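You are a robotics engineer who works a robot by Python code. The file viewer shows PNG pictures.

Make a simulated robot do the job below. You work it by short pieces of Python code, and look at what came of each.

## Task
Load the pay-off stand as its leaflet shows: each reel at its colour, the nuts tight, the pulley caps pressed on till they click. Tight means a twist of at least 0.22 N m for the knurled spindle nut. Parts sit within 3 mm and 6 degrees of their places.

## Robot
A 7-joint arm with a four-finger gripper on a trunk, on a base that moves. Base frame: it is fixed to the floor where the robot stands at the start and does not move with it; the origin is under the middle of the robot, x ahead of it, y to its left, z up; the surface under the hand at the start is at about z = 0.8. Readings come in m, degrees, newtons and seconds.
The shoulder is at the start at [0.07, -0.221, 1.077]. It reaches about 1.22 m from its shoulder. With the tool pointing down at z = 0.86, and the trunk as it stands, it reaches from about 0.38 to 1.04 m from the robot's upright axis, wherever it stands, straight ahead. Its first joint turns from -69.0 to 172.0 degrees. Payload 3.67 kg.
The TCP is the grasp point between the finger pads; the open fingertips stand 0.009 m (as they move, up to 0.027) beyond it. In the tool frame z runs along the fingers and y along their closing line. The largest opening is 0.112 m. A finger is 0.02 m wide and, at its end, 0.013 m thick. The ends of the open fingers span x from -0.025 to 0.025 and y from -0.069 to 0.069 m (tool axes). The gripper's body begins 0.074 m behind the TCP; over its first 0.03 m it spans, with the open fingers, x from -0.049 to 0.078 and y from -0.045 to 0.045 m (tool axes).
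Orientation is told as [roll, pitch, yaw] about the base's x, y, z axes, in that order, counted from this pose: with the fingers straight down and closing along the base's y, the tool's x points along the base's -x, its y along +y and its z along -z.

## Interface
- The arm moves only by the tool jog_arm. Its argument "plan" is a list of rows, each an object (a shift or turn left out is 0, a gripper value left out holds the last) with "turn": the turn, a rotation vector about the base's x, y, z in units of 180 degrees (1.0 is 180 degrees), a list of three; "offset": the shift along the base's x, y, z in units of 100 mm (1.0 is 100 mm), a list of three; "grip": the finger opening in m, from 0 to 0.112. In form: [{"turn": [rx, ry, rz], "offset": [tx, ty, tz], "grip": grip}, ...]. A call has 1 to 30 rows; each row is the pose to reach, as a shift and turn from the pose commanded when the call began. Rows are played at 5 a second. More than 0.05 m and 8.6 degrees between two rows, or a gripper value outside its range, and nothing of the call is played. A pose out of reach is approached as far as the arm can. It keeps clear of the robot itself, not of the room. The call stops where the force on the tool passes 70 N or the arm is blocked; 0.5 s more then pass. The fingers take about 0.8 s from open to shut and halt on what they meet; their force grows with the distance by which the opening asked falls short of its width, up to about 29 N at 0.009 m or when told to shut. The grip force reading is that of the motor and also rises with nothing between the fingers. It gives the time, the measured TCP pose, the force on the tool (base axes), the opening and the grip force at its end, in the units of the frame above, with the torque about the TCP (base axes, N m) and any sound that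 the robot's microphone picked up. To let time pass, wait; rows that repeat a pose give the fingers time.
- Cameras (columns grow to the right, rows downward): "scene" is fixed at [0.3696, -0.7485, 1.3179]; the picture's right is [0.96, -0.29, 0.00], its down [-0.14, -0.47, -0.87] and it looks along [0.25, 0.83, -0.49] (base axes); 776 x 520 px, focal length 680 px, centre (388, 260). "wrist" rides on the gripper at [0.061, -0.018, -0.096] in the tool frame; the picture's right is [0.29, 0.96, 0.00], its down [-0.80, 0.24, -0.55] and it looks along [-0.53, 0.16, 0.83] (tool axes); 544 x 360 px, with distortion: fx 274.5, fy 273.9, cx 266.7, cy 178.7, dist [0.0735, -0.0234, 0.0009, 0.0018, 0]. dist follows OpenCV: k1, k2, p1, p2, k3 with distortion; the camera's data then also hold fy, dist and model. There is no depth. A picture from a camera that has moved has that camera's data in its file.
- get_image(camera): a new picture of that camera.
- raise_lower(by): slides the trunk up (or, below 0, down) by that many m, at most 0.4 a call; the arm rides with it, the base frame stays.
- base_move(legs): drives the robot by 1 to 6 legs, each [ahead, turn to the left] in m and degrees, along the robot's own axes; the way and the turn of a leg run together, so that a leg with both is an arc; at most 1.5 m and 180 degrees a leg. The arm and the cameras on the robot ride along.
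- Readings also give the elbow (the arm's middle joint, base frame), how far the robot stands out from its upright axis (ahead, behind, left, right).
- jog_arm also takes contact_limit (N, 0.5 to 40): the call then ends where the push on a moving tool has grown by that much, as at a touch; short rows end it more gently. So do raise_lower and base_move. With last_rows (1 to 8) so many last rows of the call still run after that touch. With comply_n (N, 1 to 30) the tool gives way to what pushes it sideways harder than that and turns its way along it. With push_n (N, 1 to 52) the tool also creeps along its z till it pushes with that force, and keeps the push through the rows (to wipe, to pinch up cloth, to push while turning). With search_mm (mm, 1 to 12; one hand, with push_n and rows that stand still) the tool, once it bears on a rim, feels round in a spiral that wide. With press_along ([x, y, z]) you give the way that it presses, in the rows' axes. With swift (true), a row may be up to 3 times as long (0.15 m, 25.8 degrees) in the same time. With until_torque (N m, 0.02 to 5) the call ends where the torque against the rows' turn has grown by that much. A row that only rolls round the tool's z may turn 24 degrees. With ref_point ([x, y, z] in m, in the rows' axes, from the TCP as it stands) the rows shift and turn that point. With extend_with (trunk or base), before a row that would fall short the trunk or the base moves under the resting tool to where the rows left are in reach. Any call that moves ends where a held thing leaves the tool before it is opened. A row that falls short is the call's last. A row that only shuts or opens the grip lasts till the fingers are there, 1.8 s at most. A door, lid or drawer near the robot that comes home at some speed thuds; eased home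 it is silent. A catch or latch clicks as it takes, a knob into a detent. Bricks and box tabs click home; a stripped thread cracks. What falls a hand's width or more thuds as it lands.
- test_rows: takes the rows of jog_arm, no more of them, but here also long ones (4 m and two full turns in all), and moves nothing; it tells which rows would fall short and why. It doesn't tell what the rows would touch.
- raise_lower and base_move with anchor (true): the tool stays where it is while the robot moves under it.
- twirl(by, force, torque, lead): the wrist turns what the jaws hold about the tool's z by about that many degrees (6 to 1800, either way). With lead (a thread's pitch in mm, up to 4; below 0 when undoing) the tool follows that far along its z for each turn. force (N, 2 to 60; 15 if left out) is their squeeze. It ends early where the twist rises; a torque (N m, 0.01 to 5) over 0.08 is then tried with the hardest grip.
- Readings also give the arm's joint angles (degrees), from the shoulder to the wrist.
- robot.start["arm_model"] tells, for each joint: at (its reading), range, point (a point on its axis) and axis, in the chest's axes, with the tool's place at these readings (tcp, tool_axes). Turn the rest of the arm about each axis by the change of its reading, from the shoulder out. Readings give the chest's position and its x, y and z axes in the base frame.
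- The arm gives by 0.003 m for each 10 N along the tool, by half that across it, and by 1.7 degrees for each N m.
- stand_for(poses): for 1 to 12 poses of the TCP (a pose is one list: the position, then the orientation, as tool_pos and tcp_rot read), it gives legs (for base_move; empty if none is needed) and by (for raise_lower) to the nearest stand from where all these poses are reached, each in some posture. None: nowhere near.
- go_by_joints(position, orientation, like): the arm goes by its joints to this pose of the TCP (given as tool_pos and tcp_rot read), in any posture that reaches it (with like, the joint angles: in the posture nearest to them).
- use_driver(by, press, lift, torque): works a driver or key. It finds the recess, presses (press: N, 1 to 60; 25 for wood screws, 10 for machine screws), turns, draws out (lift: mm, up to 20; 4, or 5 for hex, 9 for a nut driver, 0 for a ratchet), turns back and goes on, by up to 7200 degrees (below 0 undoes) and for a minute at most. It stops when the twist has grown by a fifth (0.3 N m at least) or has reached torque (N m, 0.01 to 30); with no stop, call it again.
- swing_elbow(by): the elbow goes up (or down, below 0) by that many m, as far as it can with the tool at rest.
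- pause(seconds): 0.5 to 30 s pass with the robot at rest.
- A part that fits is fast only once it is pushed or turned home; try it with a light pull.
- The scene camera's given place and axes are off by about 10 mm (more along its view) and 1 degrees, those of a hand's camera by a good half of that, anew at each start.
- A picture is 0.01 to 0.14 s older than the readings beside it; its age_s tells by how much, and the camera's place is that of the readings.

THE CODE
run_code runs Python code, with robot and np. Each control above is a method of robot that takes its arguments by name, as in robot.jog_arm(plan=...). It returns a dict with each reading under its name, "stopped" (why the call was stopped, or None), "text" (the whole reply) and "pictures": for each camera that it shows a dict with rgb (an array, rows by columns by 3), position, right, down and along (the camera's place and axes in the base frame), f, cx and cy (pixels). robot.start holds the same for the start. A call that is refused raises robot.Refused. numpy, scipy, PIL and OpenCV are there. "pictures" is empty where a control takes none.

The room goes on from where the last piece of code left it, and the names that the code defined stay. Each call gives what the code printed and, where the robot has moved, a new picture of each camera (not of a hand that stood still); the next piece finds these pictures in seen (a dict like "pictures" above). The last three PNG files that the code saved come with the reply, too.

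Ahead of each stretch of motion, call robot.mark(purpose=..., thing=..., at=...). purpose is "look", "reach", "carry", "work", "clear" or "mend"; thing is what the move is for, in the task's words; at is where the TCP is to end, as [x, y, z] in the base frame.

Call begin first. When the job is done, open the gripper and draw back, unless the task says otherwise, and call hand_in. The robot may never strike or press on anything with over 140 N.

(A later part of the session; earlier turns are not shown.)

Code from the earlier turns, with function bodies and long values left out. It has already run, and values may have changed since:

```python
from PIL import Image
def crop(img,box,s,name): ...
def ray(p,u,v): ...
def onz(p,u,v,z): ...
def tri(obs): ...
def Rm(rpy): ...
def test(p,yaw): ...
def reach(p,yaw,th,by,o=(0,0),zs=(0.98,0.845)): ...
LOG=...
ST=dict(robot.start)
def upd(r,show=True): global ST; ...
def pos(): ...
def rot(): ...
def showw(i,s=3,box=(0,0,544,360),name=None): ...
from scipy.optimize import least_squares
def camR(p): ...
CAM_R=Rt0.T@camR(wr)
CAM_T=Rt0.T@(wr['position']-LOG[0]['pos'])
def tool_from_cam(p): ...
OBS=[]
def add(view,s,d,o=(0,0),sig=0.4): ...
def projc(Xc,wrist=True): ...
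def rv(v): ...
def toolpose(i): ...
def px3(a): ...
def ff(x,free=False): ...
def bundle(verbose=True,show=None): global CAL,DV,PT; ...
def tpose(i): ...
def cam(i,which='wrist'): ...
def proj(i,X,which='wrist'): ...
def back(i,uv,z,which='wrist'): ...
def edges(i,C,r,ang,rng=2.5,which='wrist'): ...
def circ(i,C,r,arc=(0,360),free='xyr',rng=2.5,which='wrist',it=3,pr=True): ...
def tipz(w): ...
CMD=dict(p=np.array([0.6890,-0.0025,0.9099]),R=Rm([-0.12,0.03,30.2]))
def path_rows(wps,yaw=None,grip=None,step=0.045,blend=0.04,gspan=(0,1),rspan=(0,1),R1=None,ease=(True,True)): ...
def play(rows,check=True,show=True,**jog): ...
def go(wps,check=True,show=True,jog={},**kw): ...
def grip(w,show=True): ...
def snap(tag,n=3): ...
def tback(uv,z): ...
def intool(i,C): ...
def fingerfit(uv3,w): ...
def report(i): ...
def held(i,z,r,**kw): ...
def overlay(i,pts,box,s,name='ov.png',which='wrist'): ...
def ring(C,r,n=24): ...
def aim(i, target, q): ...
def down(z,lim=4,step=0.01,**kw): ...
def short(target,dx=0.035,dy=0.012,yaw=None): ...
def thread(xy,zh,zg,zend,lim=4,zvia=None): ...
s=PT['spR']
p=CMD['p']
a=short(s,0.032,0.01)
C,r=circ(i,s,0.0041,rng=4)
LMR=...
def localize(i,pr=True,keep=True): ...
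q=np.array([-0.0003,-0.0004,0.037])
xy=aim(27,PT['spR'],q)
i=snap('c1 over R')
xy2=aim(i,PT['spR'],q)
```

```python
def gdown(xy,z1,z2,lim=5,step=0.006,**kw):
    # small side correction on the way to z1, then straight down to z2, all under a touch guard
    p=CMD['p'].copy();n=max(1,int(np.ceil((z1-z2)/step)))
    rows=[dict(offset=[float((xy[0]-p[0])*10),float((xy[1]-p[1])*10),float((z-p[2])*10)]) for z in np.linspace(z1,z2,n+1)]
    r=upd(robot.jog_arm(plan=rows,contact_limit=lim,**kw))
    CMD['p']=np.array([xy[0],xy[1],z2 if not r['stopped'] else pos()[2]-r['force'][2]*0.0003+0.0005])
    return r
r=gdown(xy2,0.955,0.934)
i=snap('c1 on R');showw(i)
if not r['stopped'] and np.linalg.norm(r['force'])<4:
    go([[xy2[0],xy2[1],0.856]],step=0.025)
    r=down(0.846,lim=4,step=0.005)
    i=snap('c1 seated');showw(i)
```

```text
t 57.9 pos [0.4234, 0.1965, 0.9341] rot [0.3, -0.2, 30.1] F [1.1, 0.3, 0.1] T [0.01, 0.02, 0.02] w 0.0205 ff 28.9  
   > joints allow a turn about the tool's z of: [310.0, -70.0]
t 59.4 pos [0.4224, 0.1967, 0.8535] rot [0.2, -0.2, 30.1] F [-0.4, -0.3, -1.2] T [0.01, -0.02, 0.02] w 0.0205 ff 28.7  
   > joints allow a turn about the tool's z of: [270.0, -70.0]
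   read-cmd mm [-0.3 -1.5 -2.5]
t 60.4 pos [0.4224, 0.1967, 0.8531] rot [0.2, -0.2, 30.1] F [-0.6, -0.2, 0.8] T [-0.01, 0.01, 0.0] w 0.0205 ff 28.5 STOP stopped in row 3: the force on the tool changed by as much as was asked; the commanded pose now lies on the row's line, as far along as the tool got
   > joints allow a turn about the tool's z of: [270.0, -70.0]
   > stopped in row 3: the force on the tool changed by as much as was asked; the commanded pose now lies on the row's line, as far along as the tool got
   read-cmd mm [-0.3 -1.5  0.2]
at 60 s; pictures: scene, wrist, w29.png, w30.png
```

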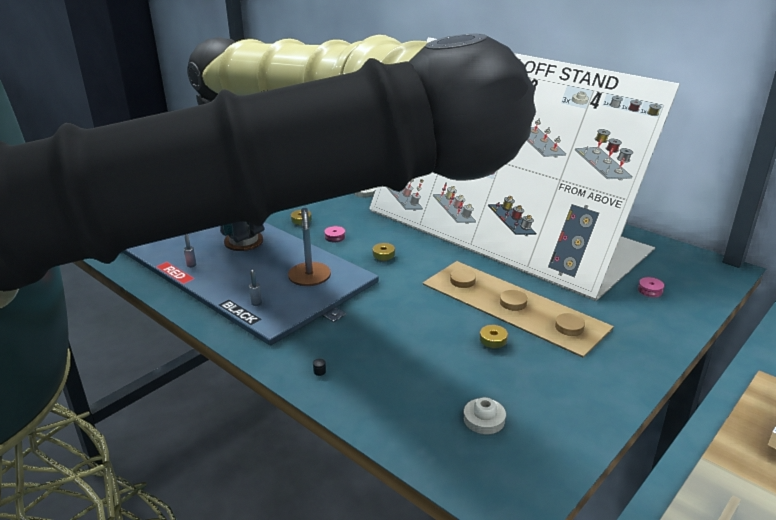

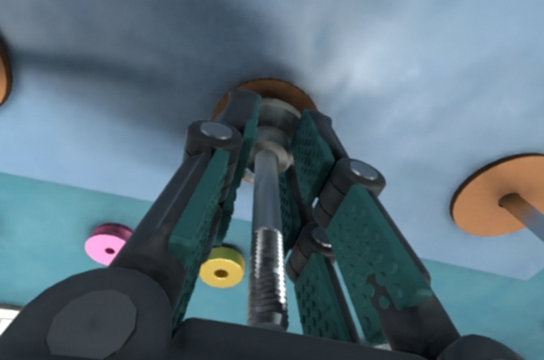

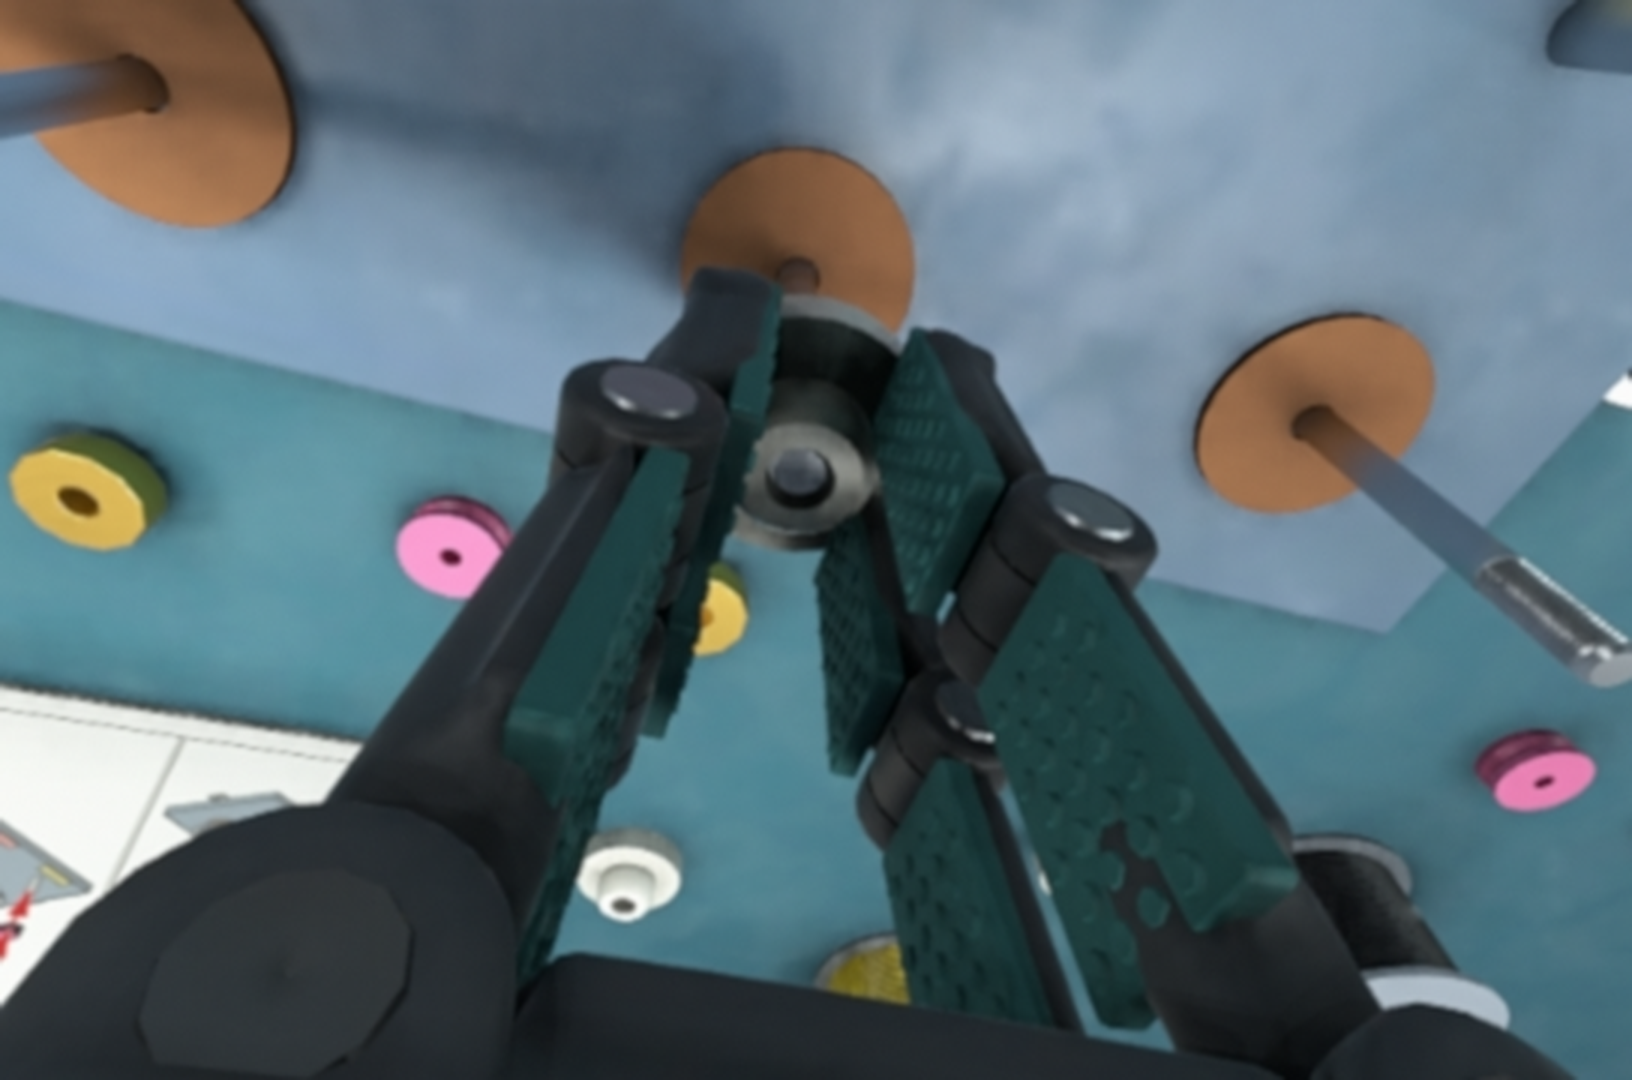

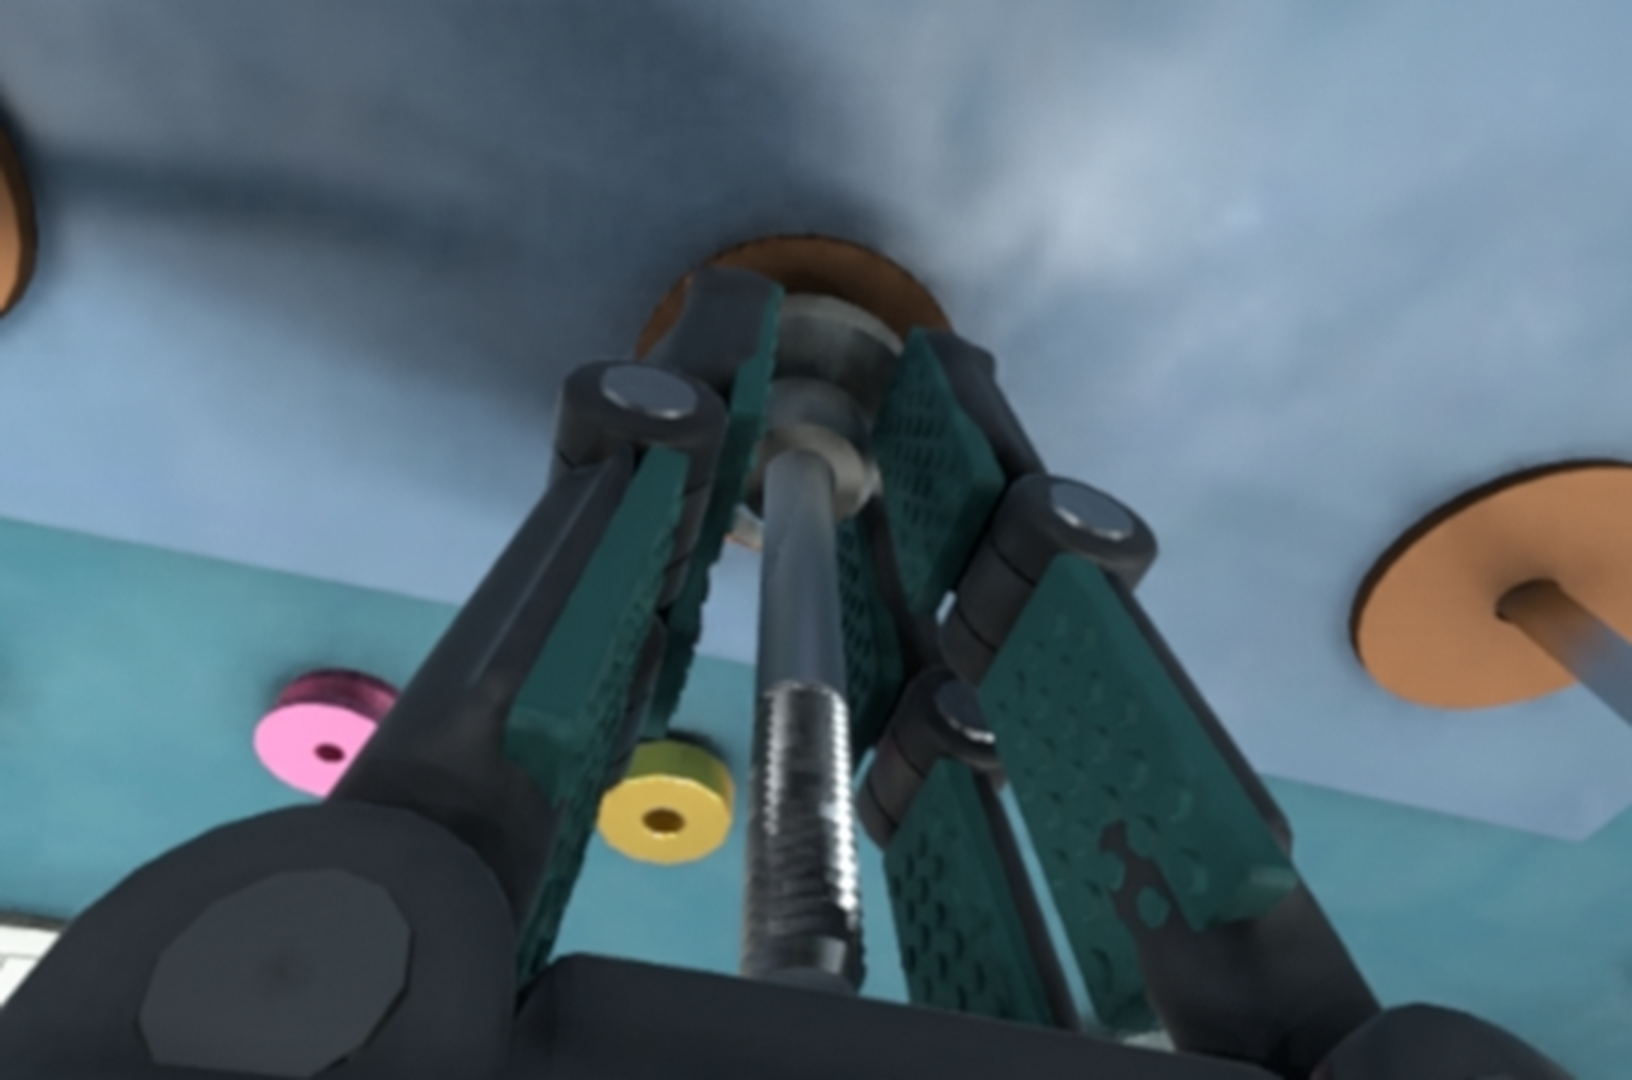

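```python
for k in (26,29,30):
    try: localize(k,keep=False)
    except Exception as e: print(e)
add(30,3,dict(n3=(662,821),pk2=(330,752),BL=(1584,838)))
add(26,3,dict(FR=(1553,331)))
bundle(show=['BL','BR','FR','n3','pk2','spR','c2','cd1'])
for k in (26,30): report(k)
circ(30,[*PT['spR'][:2],0.813],0.03,arc=(150,260),free='xy');circ(29,[*PT['spR'][:2],0.813],0.03,arc=(100,320),free='xyz')
def hv(i,which,n,base,top,z0):
    X=back(i,[base],z0,which)[0];o,R=cam(i,which);d=back(i,[top],z0,which)[0]-o;t=np.dot(X[:2]-o[:2],d[:2])/np.dot(d[:2],d[:2]);print(n,(o+t*d)[2]-z0)
crop(LOG[27]['scene']['rgb'],(240,240,390,350),10,'a.png')
crop(LOG[30]['wrist']['rgb'],(200,60,340,200),8,'b.png');crop(LOG[26]['wrist']['rgb'],(200,60,340,200),8,'c.png')
```

```text
no landmarks
loc 29 ['n2', 'pk2', 'pk3', 'c3', 'dY'] maxres px 0.46
29 vis-cmd [ 0.12 -1.56 -0.86] read-cmd [ 0.66 -1.74  0.1 ] cam-cmd [ 0.07 -2.13 -0.17] rot [ 0.22 -0.1  30.22]
loc 30 ['n3', 'pk2', 'dY'] maxres px 1.07
30 vis-cmd [ 0.27 -0.98 -0.07] read-cmd [-0.34 -1.54  0.24] cam-cmd [0.44 0.01 2.22] rot [ 0.12 -0.16 30.25]
  res 2 tabR [ 0.16 -0.9 ]
  res 14 rb [-1.71  0.32]
  res s spY [-0.06 -1.02]
  res s BR [-0.25 -0.96]
  res s BL [1.13 0.11]
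wrist [-0.7 -1.8  1.9] [-0.06  0.37 -0.08] scene [ 1.9 -3.9 -0.9] [-0.9  -0.18  0.5 ]
BL [0.3615 0.4213 0.8096]
BR [0.5927 0.0378 0.8095]
FR [ 0.424  -0.0647  0.8096]
n3 [0.5238 0.2549 0.8149]
pk2 [0.5643 0.1868 0.811 ]
spR [0.4226 0.1968 0.9142]
c2 [ 0.6239 -0.2612  0.8214]
cd1 [0.6508 0.0125 0.802 ]
26 vis-cmd [-0.54 -1.51 -1.55] read-cmd [-0.76 -1.24 -0.7 ] cam-cmd [-0.67 -0.28 -0.56] rot [ 0.13 -0.13 30.16]
30 vis-cmd [ 0.16 -0.72  0.76] read-cmd [-0.34 -1.54  0.24] cam-cmd [0.44 0.01 2.22] rot [ 0.15 -0.09 30.09]
  view 30 C [0.4231 0.1965 0.813 ] dia 60.0 inl 62 med 0.16
  view 29 C [0.4234 0.1961 0.8139] dia 60.0 inl 54 med 0.18
at 60 s; pictures: a.png, b.png, c.png
```

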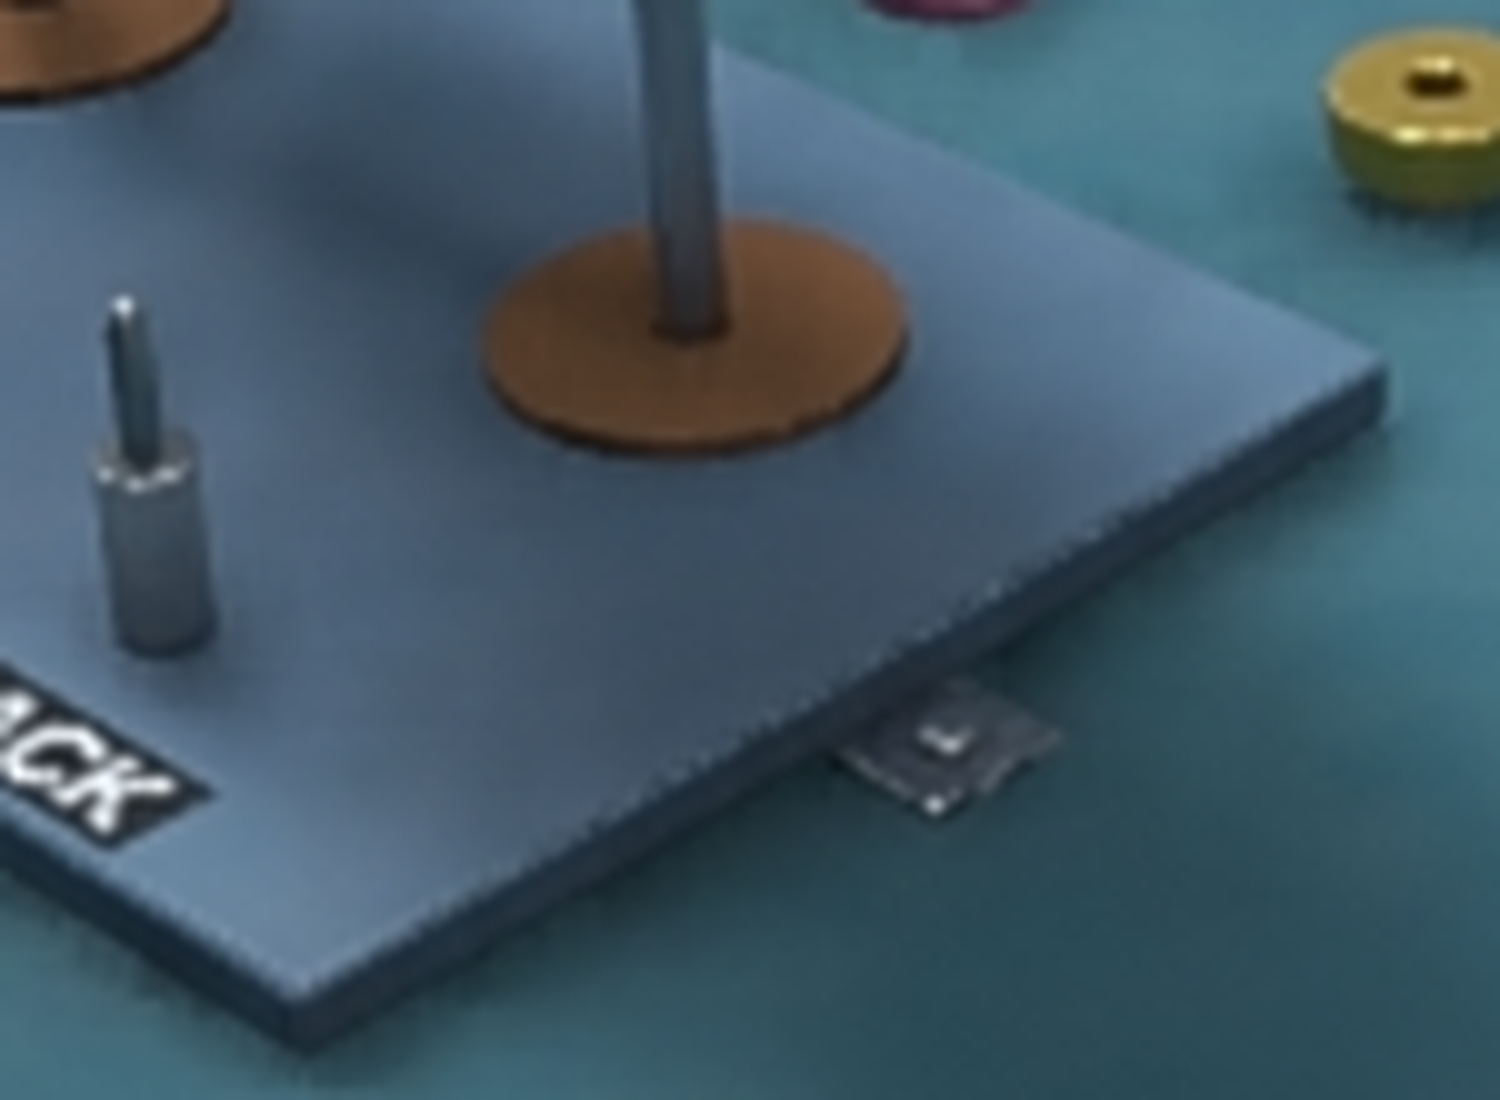

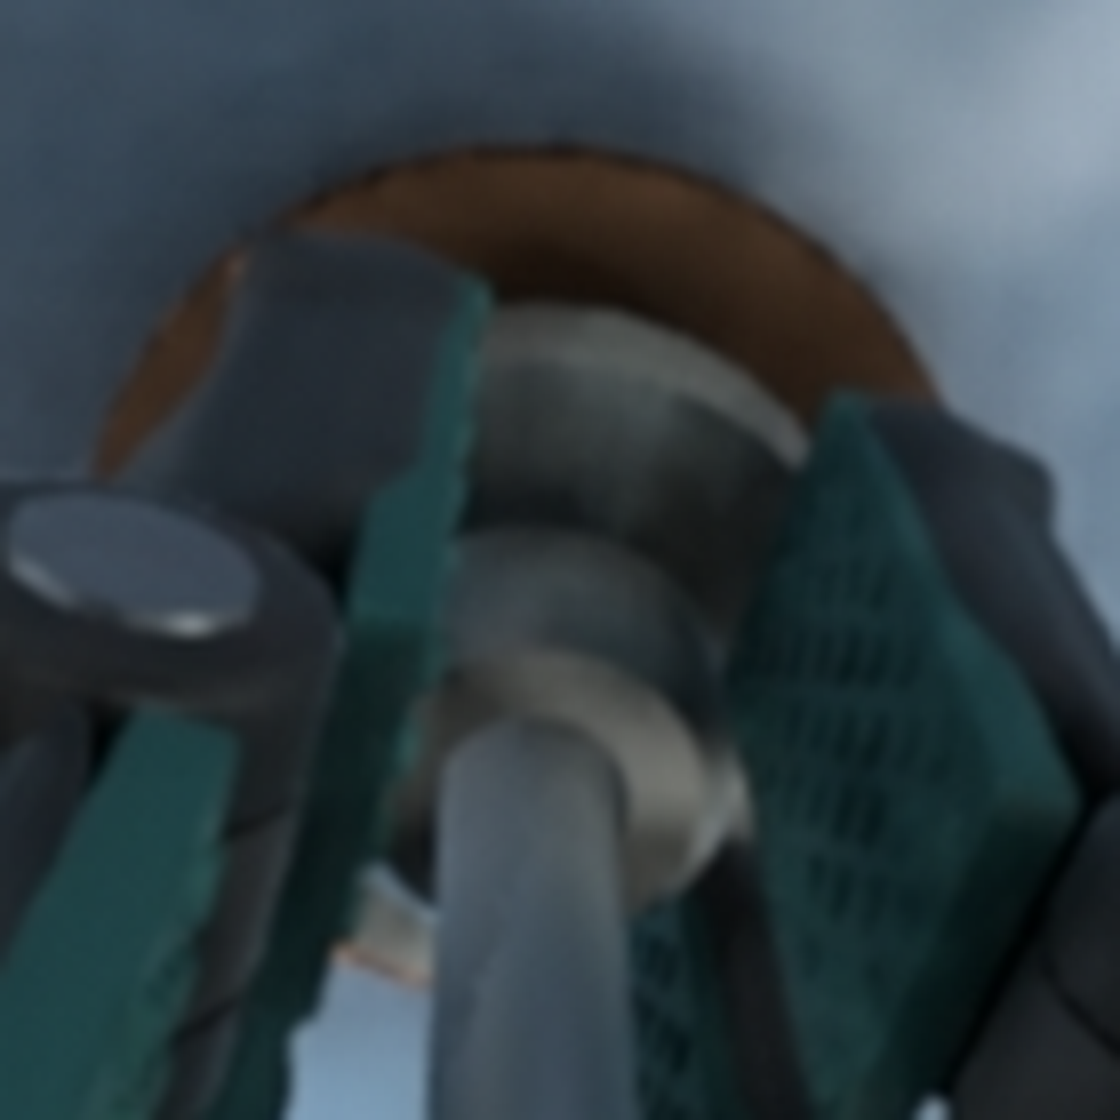

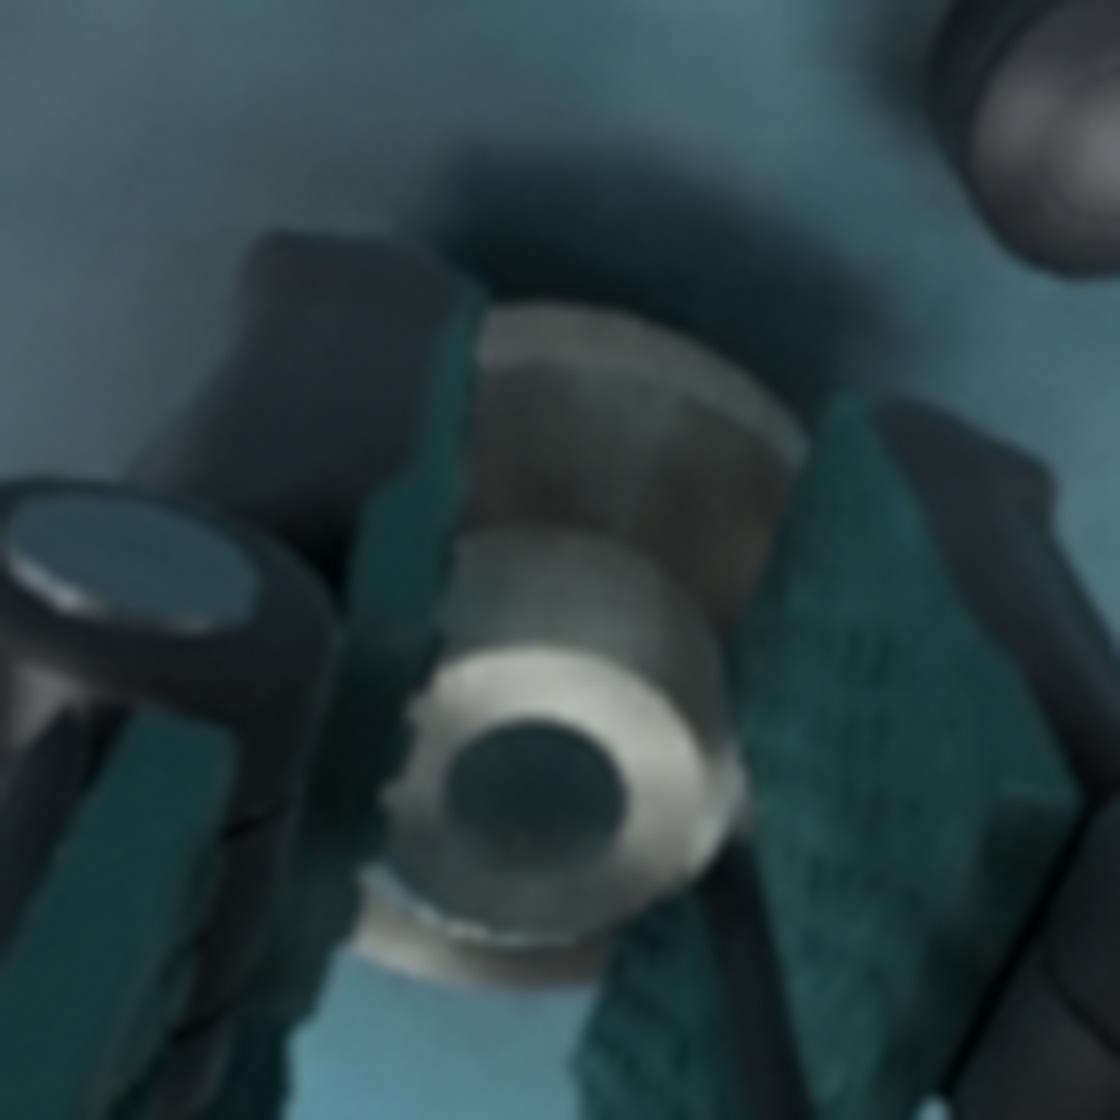

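```python
l1,l2=PT['lf1'],PT['lf2'];tl=(l1-l2)[:2];tl/=np.linalg.norm(tl);nl=np.array([tl[1],-tl[0]]);print(tl,nl,np.linalg.norm(l1-l2))
o,R=cam(0,'scene')
def onplane(uv,p0,n):
    d=back(0,[uv],0.5,'scene')[0]-o;return o+d*np.dot(p0-o,n)/np.dot(d,n)
LT2=onplane((678.5,82.5),l2,np.array([*tl,0]));LT1=onplane((427.7,37),l1,np.array([*tl,0]));print(LT1,LT2,(LT1-l1)[:2]@nl,(LT2-l2)[:2]@nl)
for n in ('c3','u3','ry','cap3','pk1'): print(n,'tang',(PT[n]-l1)[:2]@tl,'norm',(PT[n]-l1)[:2]@nl)
Image.fromarray(np.vstack([np.hstack([LOG[k]['scene']['rgb'] for k in ks]) for ks in ((1,3),(19,26),(28,29))])).save('a.png')
crop(LOG[19]['scene']['rgb'],(240,0,440,140),6,'b.png');crop(LOG[26]['scene']['rgb'],(260,100,440,400),4,'c.png')
```

```text
[-0.51639371  0.85635129] [0.85635129 0.51639371] 0.4214507297999598
[0.77050962 0.33809955 1.06409235] [ 0.98267679 -0.02610722  1.06653441] 0.14933069086353562 0.14294623361849768
c3 tang 0.059206604334462405 norm 0.050610857258503165
u3 tang 0.055889297274101954 norm 0.18367307335155345
ry tang 0.20898692427210952 norm 0.11207054530033887
cap3 tang 0.17716913601778606 norm 0.20776762995917739
pk1 tang -0.4649630111718532 norm 0.07460322934282287
at 60 s; pictures: a.png, b.png, c.png
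```

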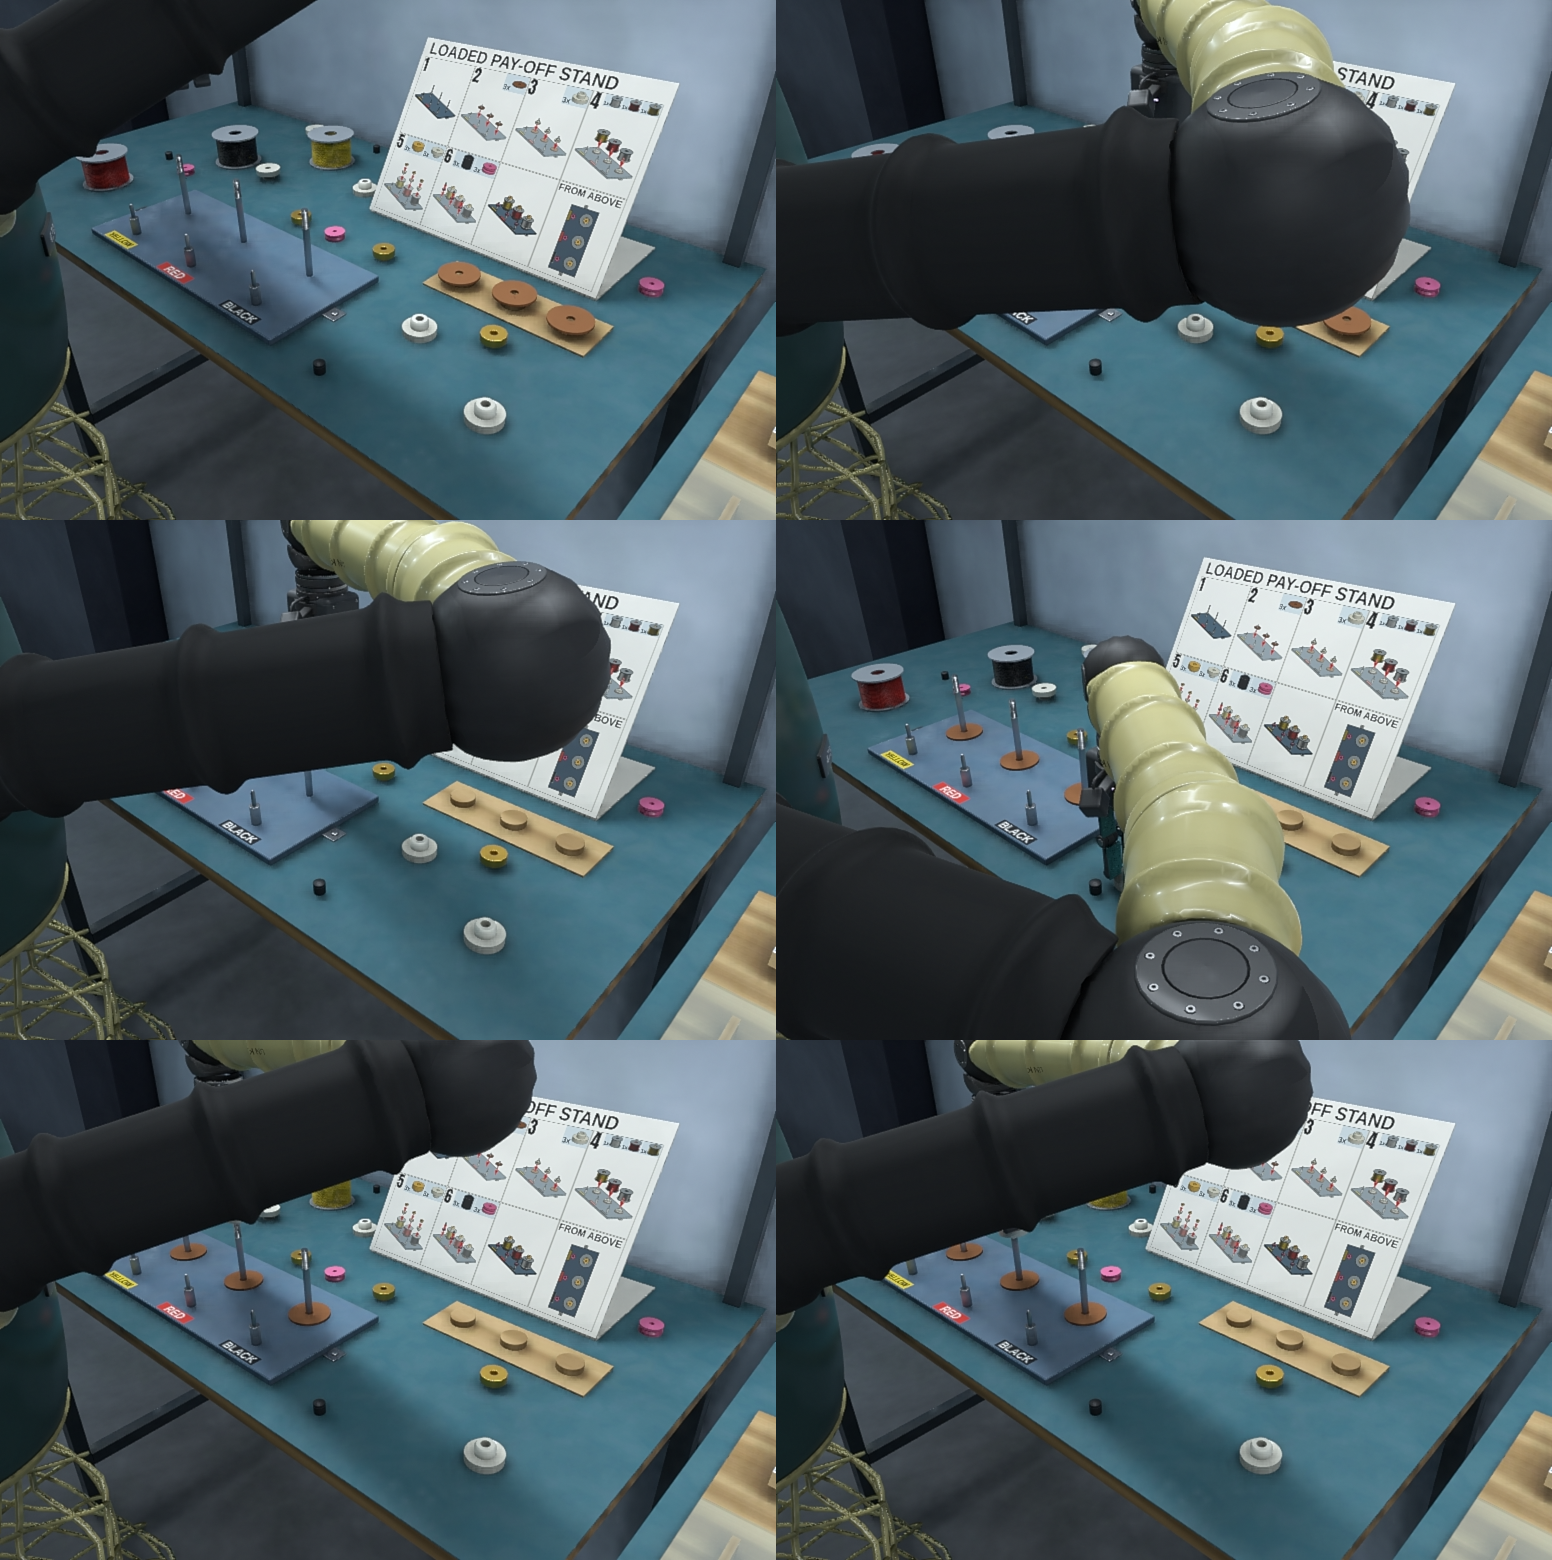

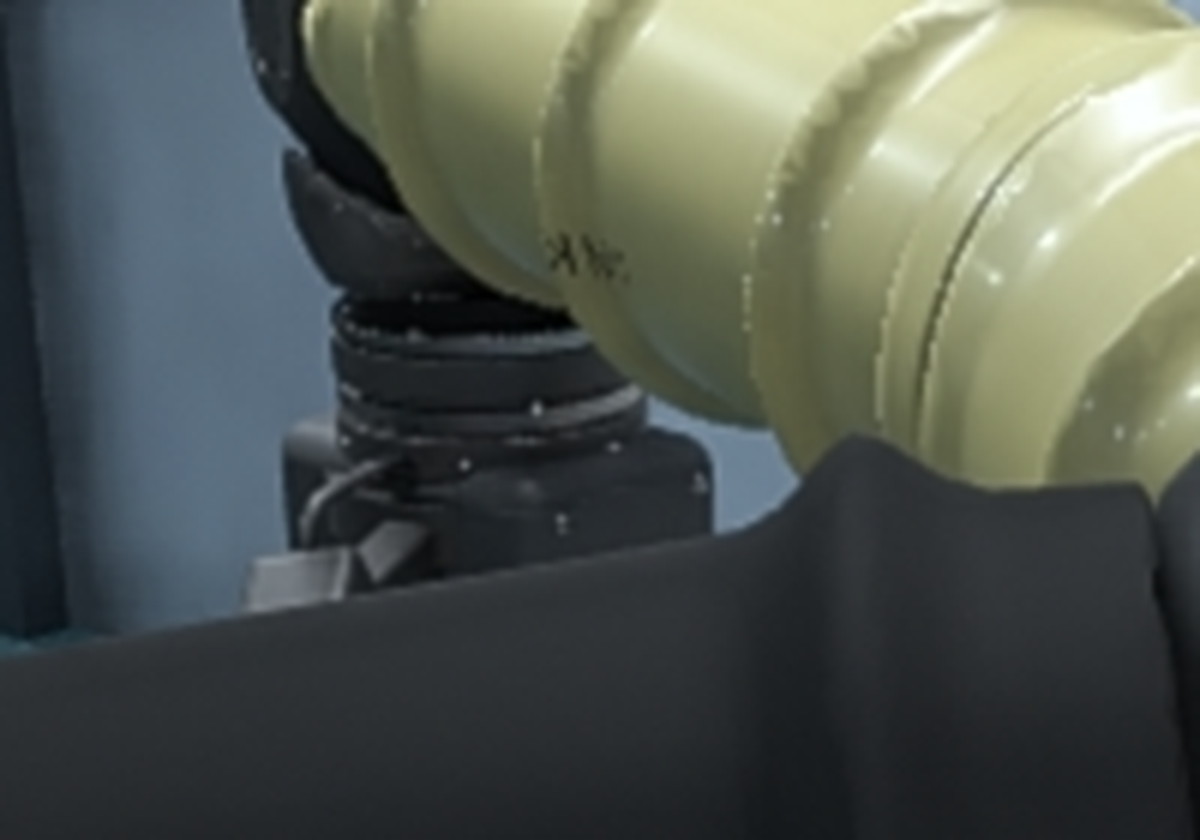

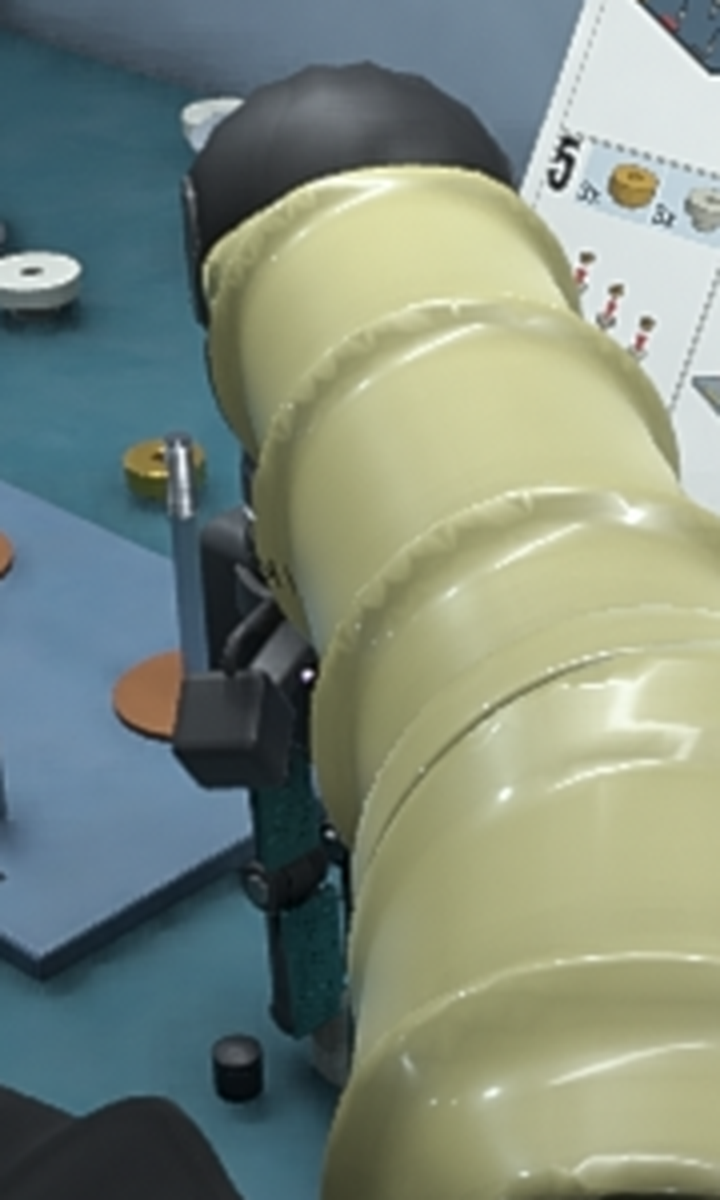

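```python
CMD['p'][2]+=0.001
robot.mark(purpose='clear',thing='lower cone',at=[*map(float,CMD['p'][:2]),0.96])
grip(0.04)
i=snap('c1 rel');showw(i)
a=LOG[30]['wrist']['rgb'].astype(float).mean(2);b=LOG[i]['wrist']['rgb'].astype(float).mean(2)
print(a[94:108,268].round(),b[94:108,268].round())
c=PT['c2'];p=CMD['p']
robot.mark(purpose='reach',thing='lower cone',at=[c[0],c[1],0.838])
go([[p[0],p[1],0.99],[0.55,-0.03,0.975],[c[0],c[1],0.90],[c[0],c[1],0.862]],blend=0.035,yaw=22,rspan=(0.3,0.9))
i=snap('c2 above');showw(i)
C,r=circ(i,c,0.0053,rng=4);report(i);print(intool(i,C)*1e3)
```

```text
t 61.0 pos [0.4225, 0.1982, 0.8535] rot [0.3, -0.2, 30.1] F [-0.3, 1.0, -0.3] T [0.0, 0.01, -0.02] w 0.0393 ff 0.2  
   > mean force: [-0.03, 0.17, 0.53]
   > joints allow a turn about the tool's z of: [270.0, -70.0]
   read-cmd mm [-0.2 -0.  -0.4]
[19. 18. 18. 29. 47. 59. 65. 68. 73. 76. 74. 66. 61. 58.] [19. 23. 40. 58. 64. 67. 74. 78. 78. 74. 72. 71. 71. 71.]
t 65.0 pos [0.6235, -0.2625, 0.8611] rot [0.1, -0.3, 22.2] F [-0.4, -0.7, -0.7] T [0.01, -0.01, 0.0] w 0.0393 ff 0.0  
   > joints allow a turn about the tool's z of: [310.0, -30.0]
   read-cmd mm [-0.4 -1.3 -0.9]
  view 32 C [ 0.6243 -0.2622  0.8214] dia 10.79 inl 72 med 0.09
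32 vis-cmd [-0.04 -1.35 -0.5 ] read-cmd [-0.4 -1.3 -0.9] cam-cmd [ 0.32 -1.39 -0.11] rot [ 0.04 -0.24 22.23]
[-0.35940771  0.16094645 40.11921535]
at 65 s; pictures: scene, wrist, w31.png, w32.png
```

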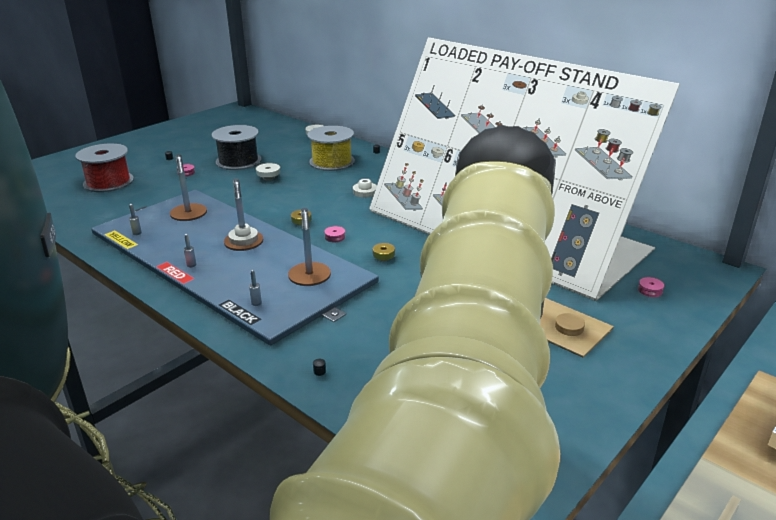

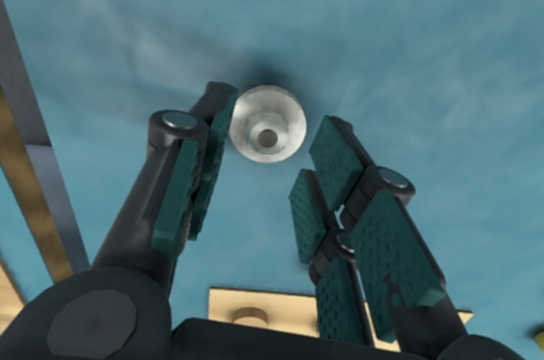

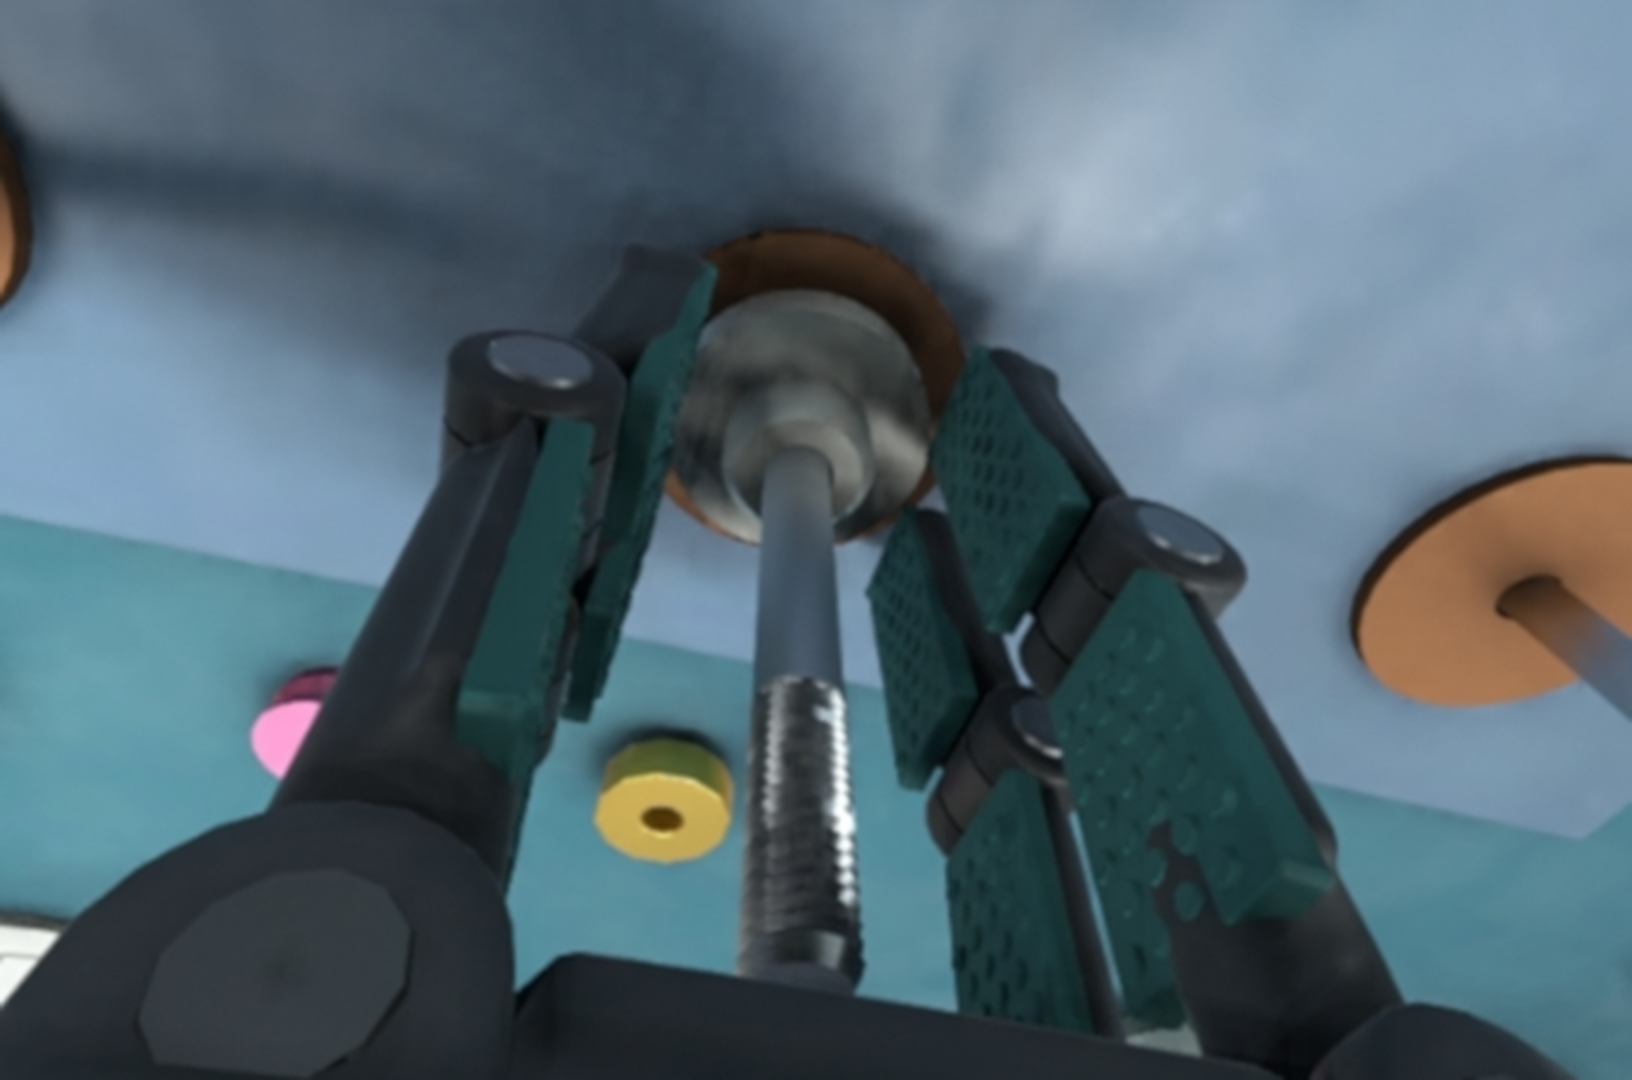

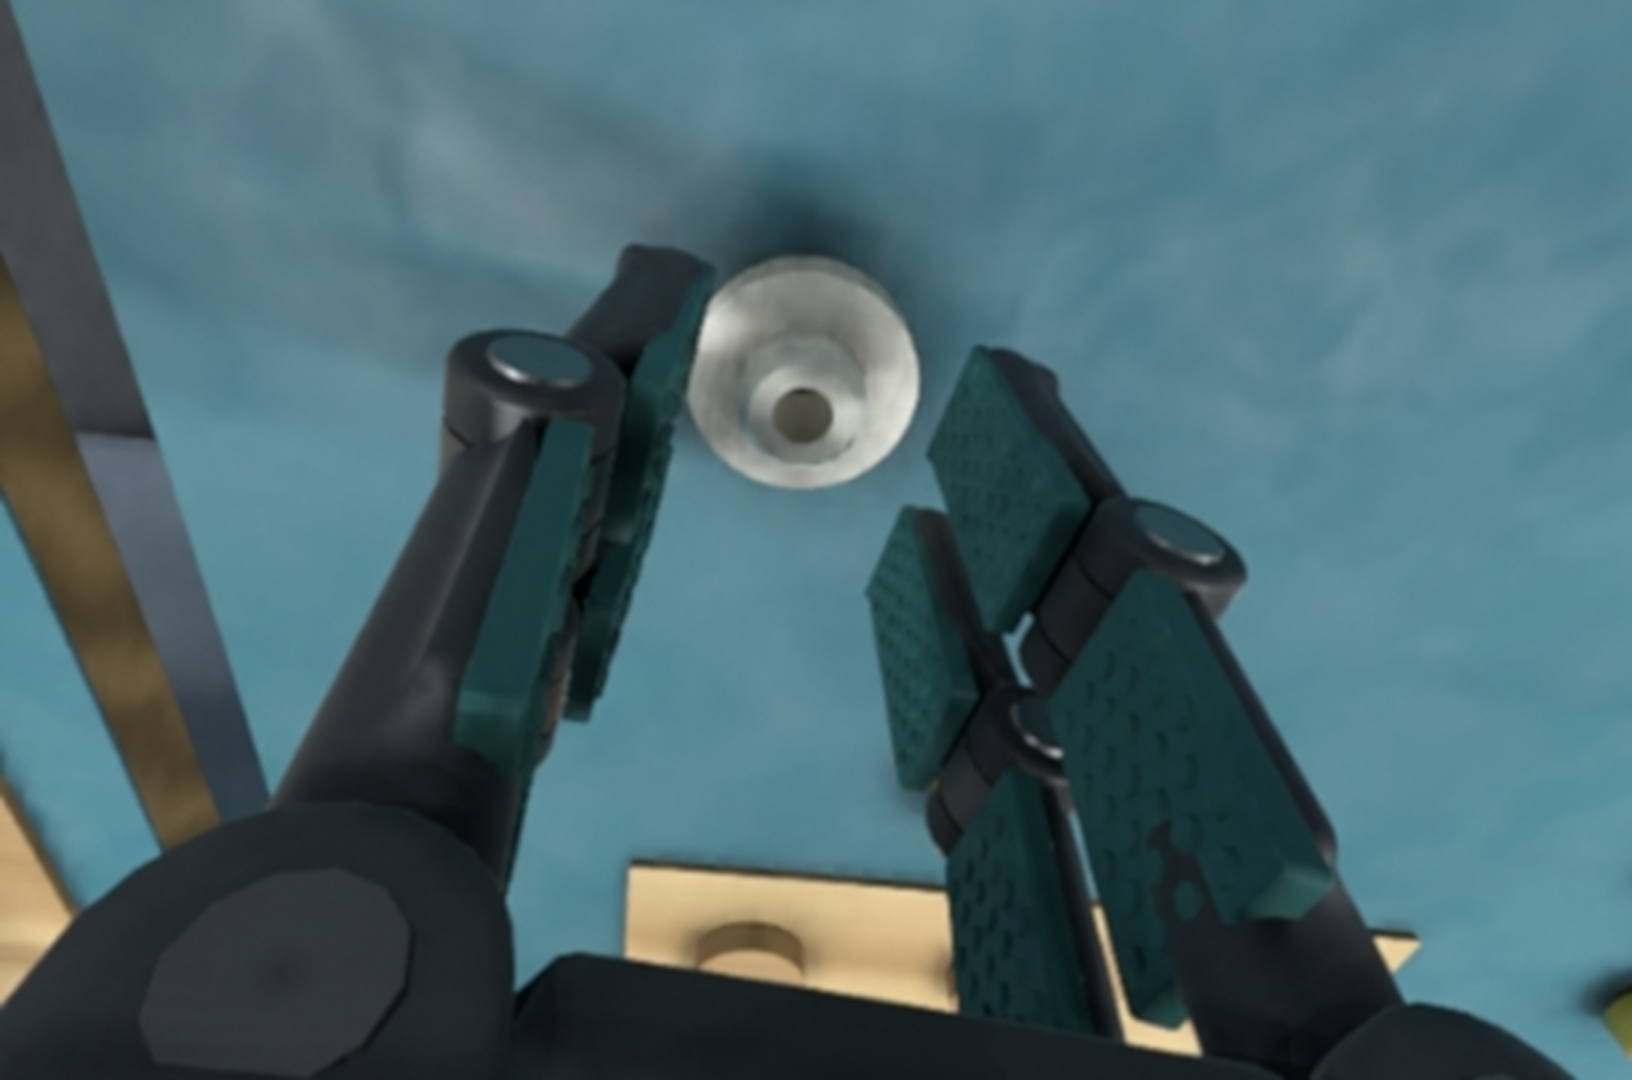

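```python
xy=aim(32,C,np.array([0,0,0.017]))
go([[xy[0],xy[1],0.852],[xy[0],xy[1],0.8385]],step=0.02,show=False)
grip(0.008);LMR.pop('c2')
i=snap('c2 held');q=held(i,0.0168,0.0053)
assert 0.018<ST['gripper_width']<0.024
s=PT['spB'];p=CMD['p'];a=short(s,0.032,0.01,yaw=30)
robot.mark(purpose='carry',thing='lower cone',at=[s[0],s[1],0.853])
go([[p[0],p[1],0.90],[0.575,-0.07,0.975],[a[0],a[1],0.97]],blend=0.05,yaw=30,rspan=(0.2,0.8))
i=snap('c2 near B');localize(i)
PT['dB'],_=circ(i,[*s[:2],0.8127],0.03);LMR['dB']=0.03
C,r=circ(i,s,0.0041,rng=4);q=held(i,0.0168,0.0053);q[2]=0.038
xy=aim(i,C,q);print(xy)
assert np.linalg.norm(C-s)<0.002
go([[xy[0],xy[1],0.968],[xy[0],xy[1],0.958]],blend=0.012,step=0.03)
i=snap('c2 over B');localize(i);showw(i)
xy2=aim(i,s,q);print('corr mm',(xy2-xy)*1e3)
```

```text
t 67.0 pos [0.6239, -0.2617, 0.8397] rot [0.1, -0.4, 22.2] F [-0.1, 0.0, 1.1] T [0.02, -0.04, -0.01] w 0.0211 ff 29.1  
   > mean force: [0.16, 0.17, 0.3]
   > joints allow a turn about the tool's z of: [310.0, -30.0]
   read-cmd mm [-0.4 -0.8  1.2]
held [ 0.47 -0.41 16.8 ] dia 10.75
t 69.9 pos [0.5302, 0.076, 0.9691] rot [0.0, -0.2, 30.0] F [0.1, 0.2, -0.7] T [0.01, -0.05, 0.0] w 0.0211 ff 28.4  
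   > joints allow a turn about the tool's z of: [330.0, -60.0]
   read-cmd mm [-2.6  0.2 -0.9]
loc 34 ['spB', 'u1', 'dR'] maxres px 0.33
34 vis-cmd [-1.39  0.38 -0.84] read-cmd [-2.58  0.23 -0.9 ] cam-cmd [-0.4   0.32 -1.01] rot [ 0.08 -0.22 30.12]
  view 34 C [0.5004 0.0688 0.8127] dia 60.3 inl 59 med 0.09
  view 34 C [0.5001 0.0685 0.9142] dia 8.05 inl 63 med 0.09
held [ 0.34 -0.42 16.8 ] dia 10.69
[0.50142266 0.06851336]
t 71.0 pos [0.5013, 0.068, 0.957] rot [0.0, -0.1, 30.0] F [0.4, -0.3, 0.4] T [-0.01, 0.0, 0.0] w 0.0211 ff 28.8  
   > joints allow a turn about the tool's z of: [330.0, -60.0]
   read-cmd mm [-0.1 -0.5 -1. ]
loc 35 ['spR', 'u1', 'dR'] maxres px 0.63
35 vis-cmd [-0.69  0.04 -1.9 ] read-cmd [-0.12 -0.51 -1.  ] cam-cmd [ 0.13  0.46 -0.58] rot [ 0.1  -0.17 30.12]
corr mm [-0.64204962  0.30701915]
at 71 s; pictures: scene, wrist, w35.png
```

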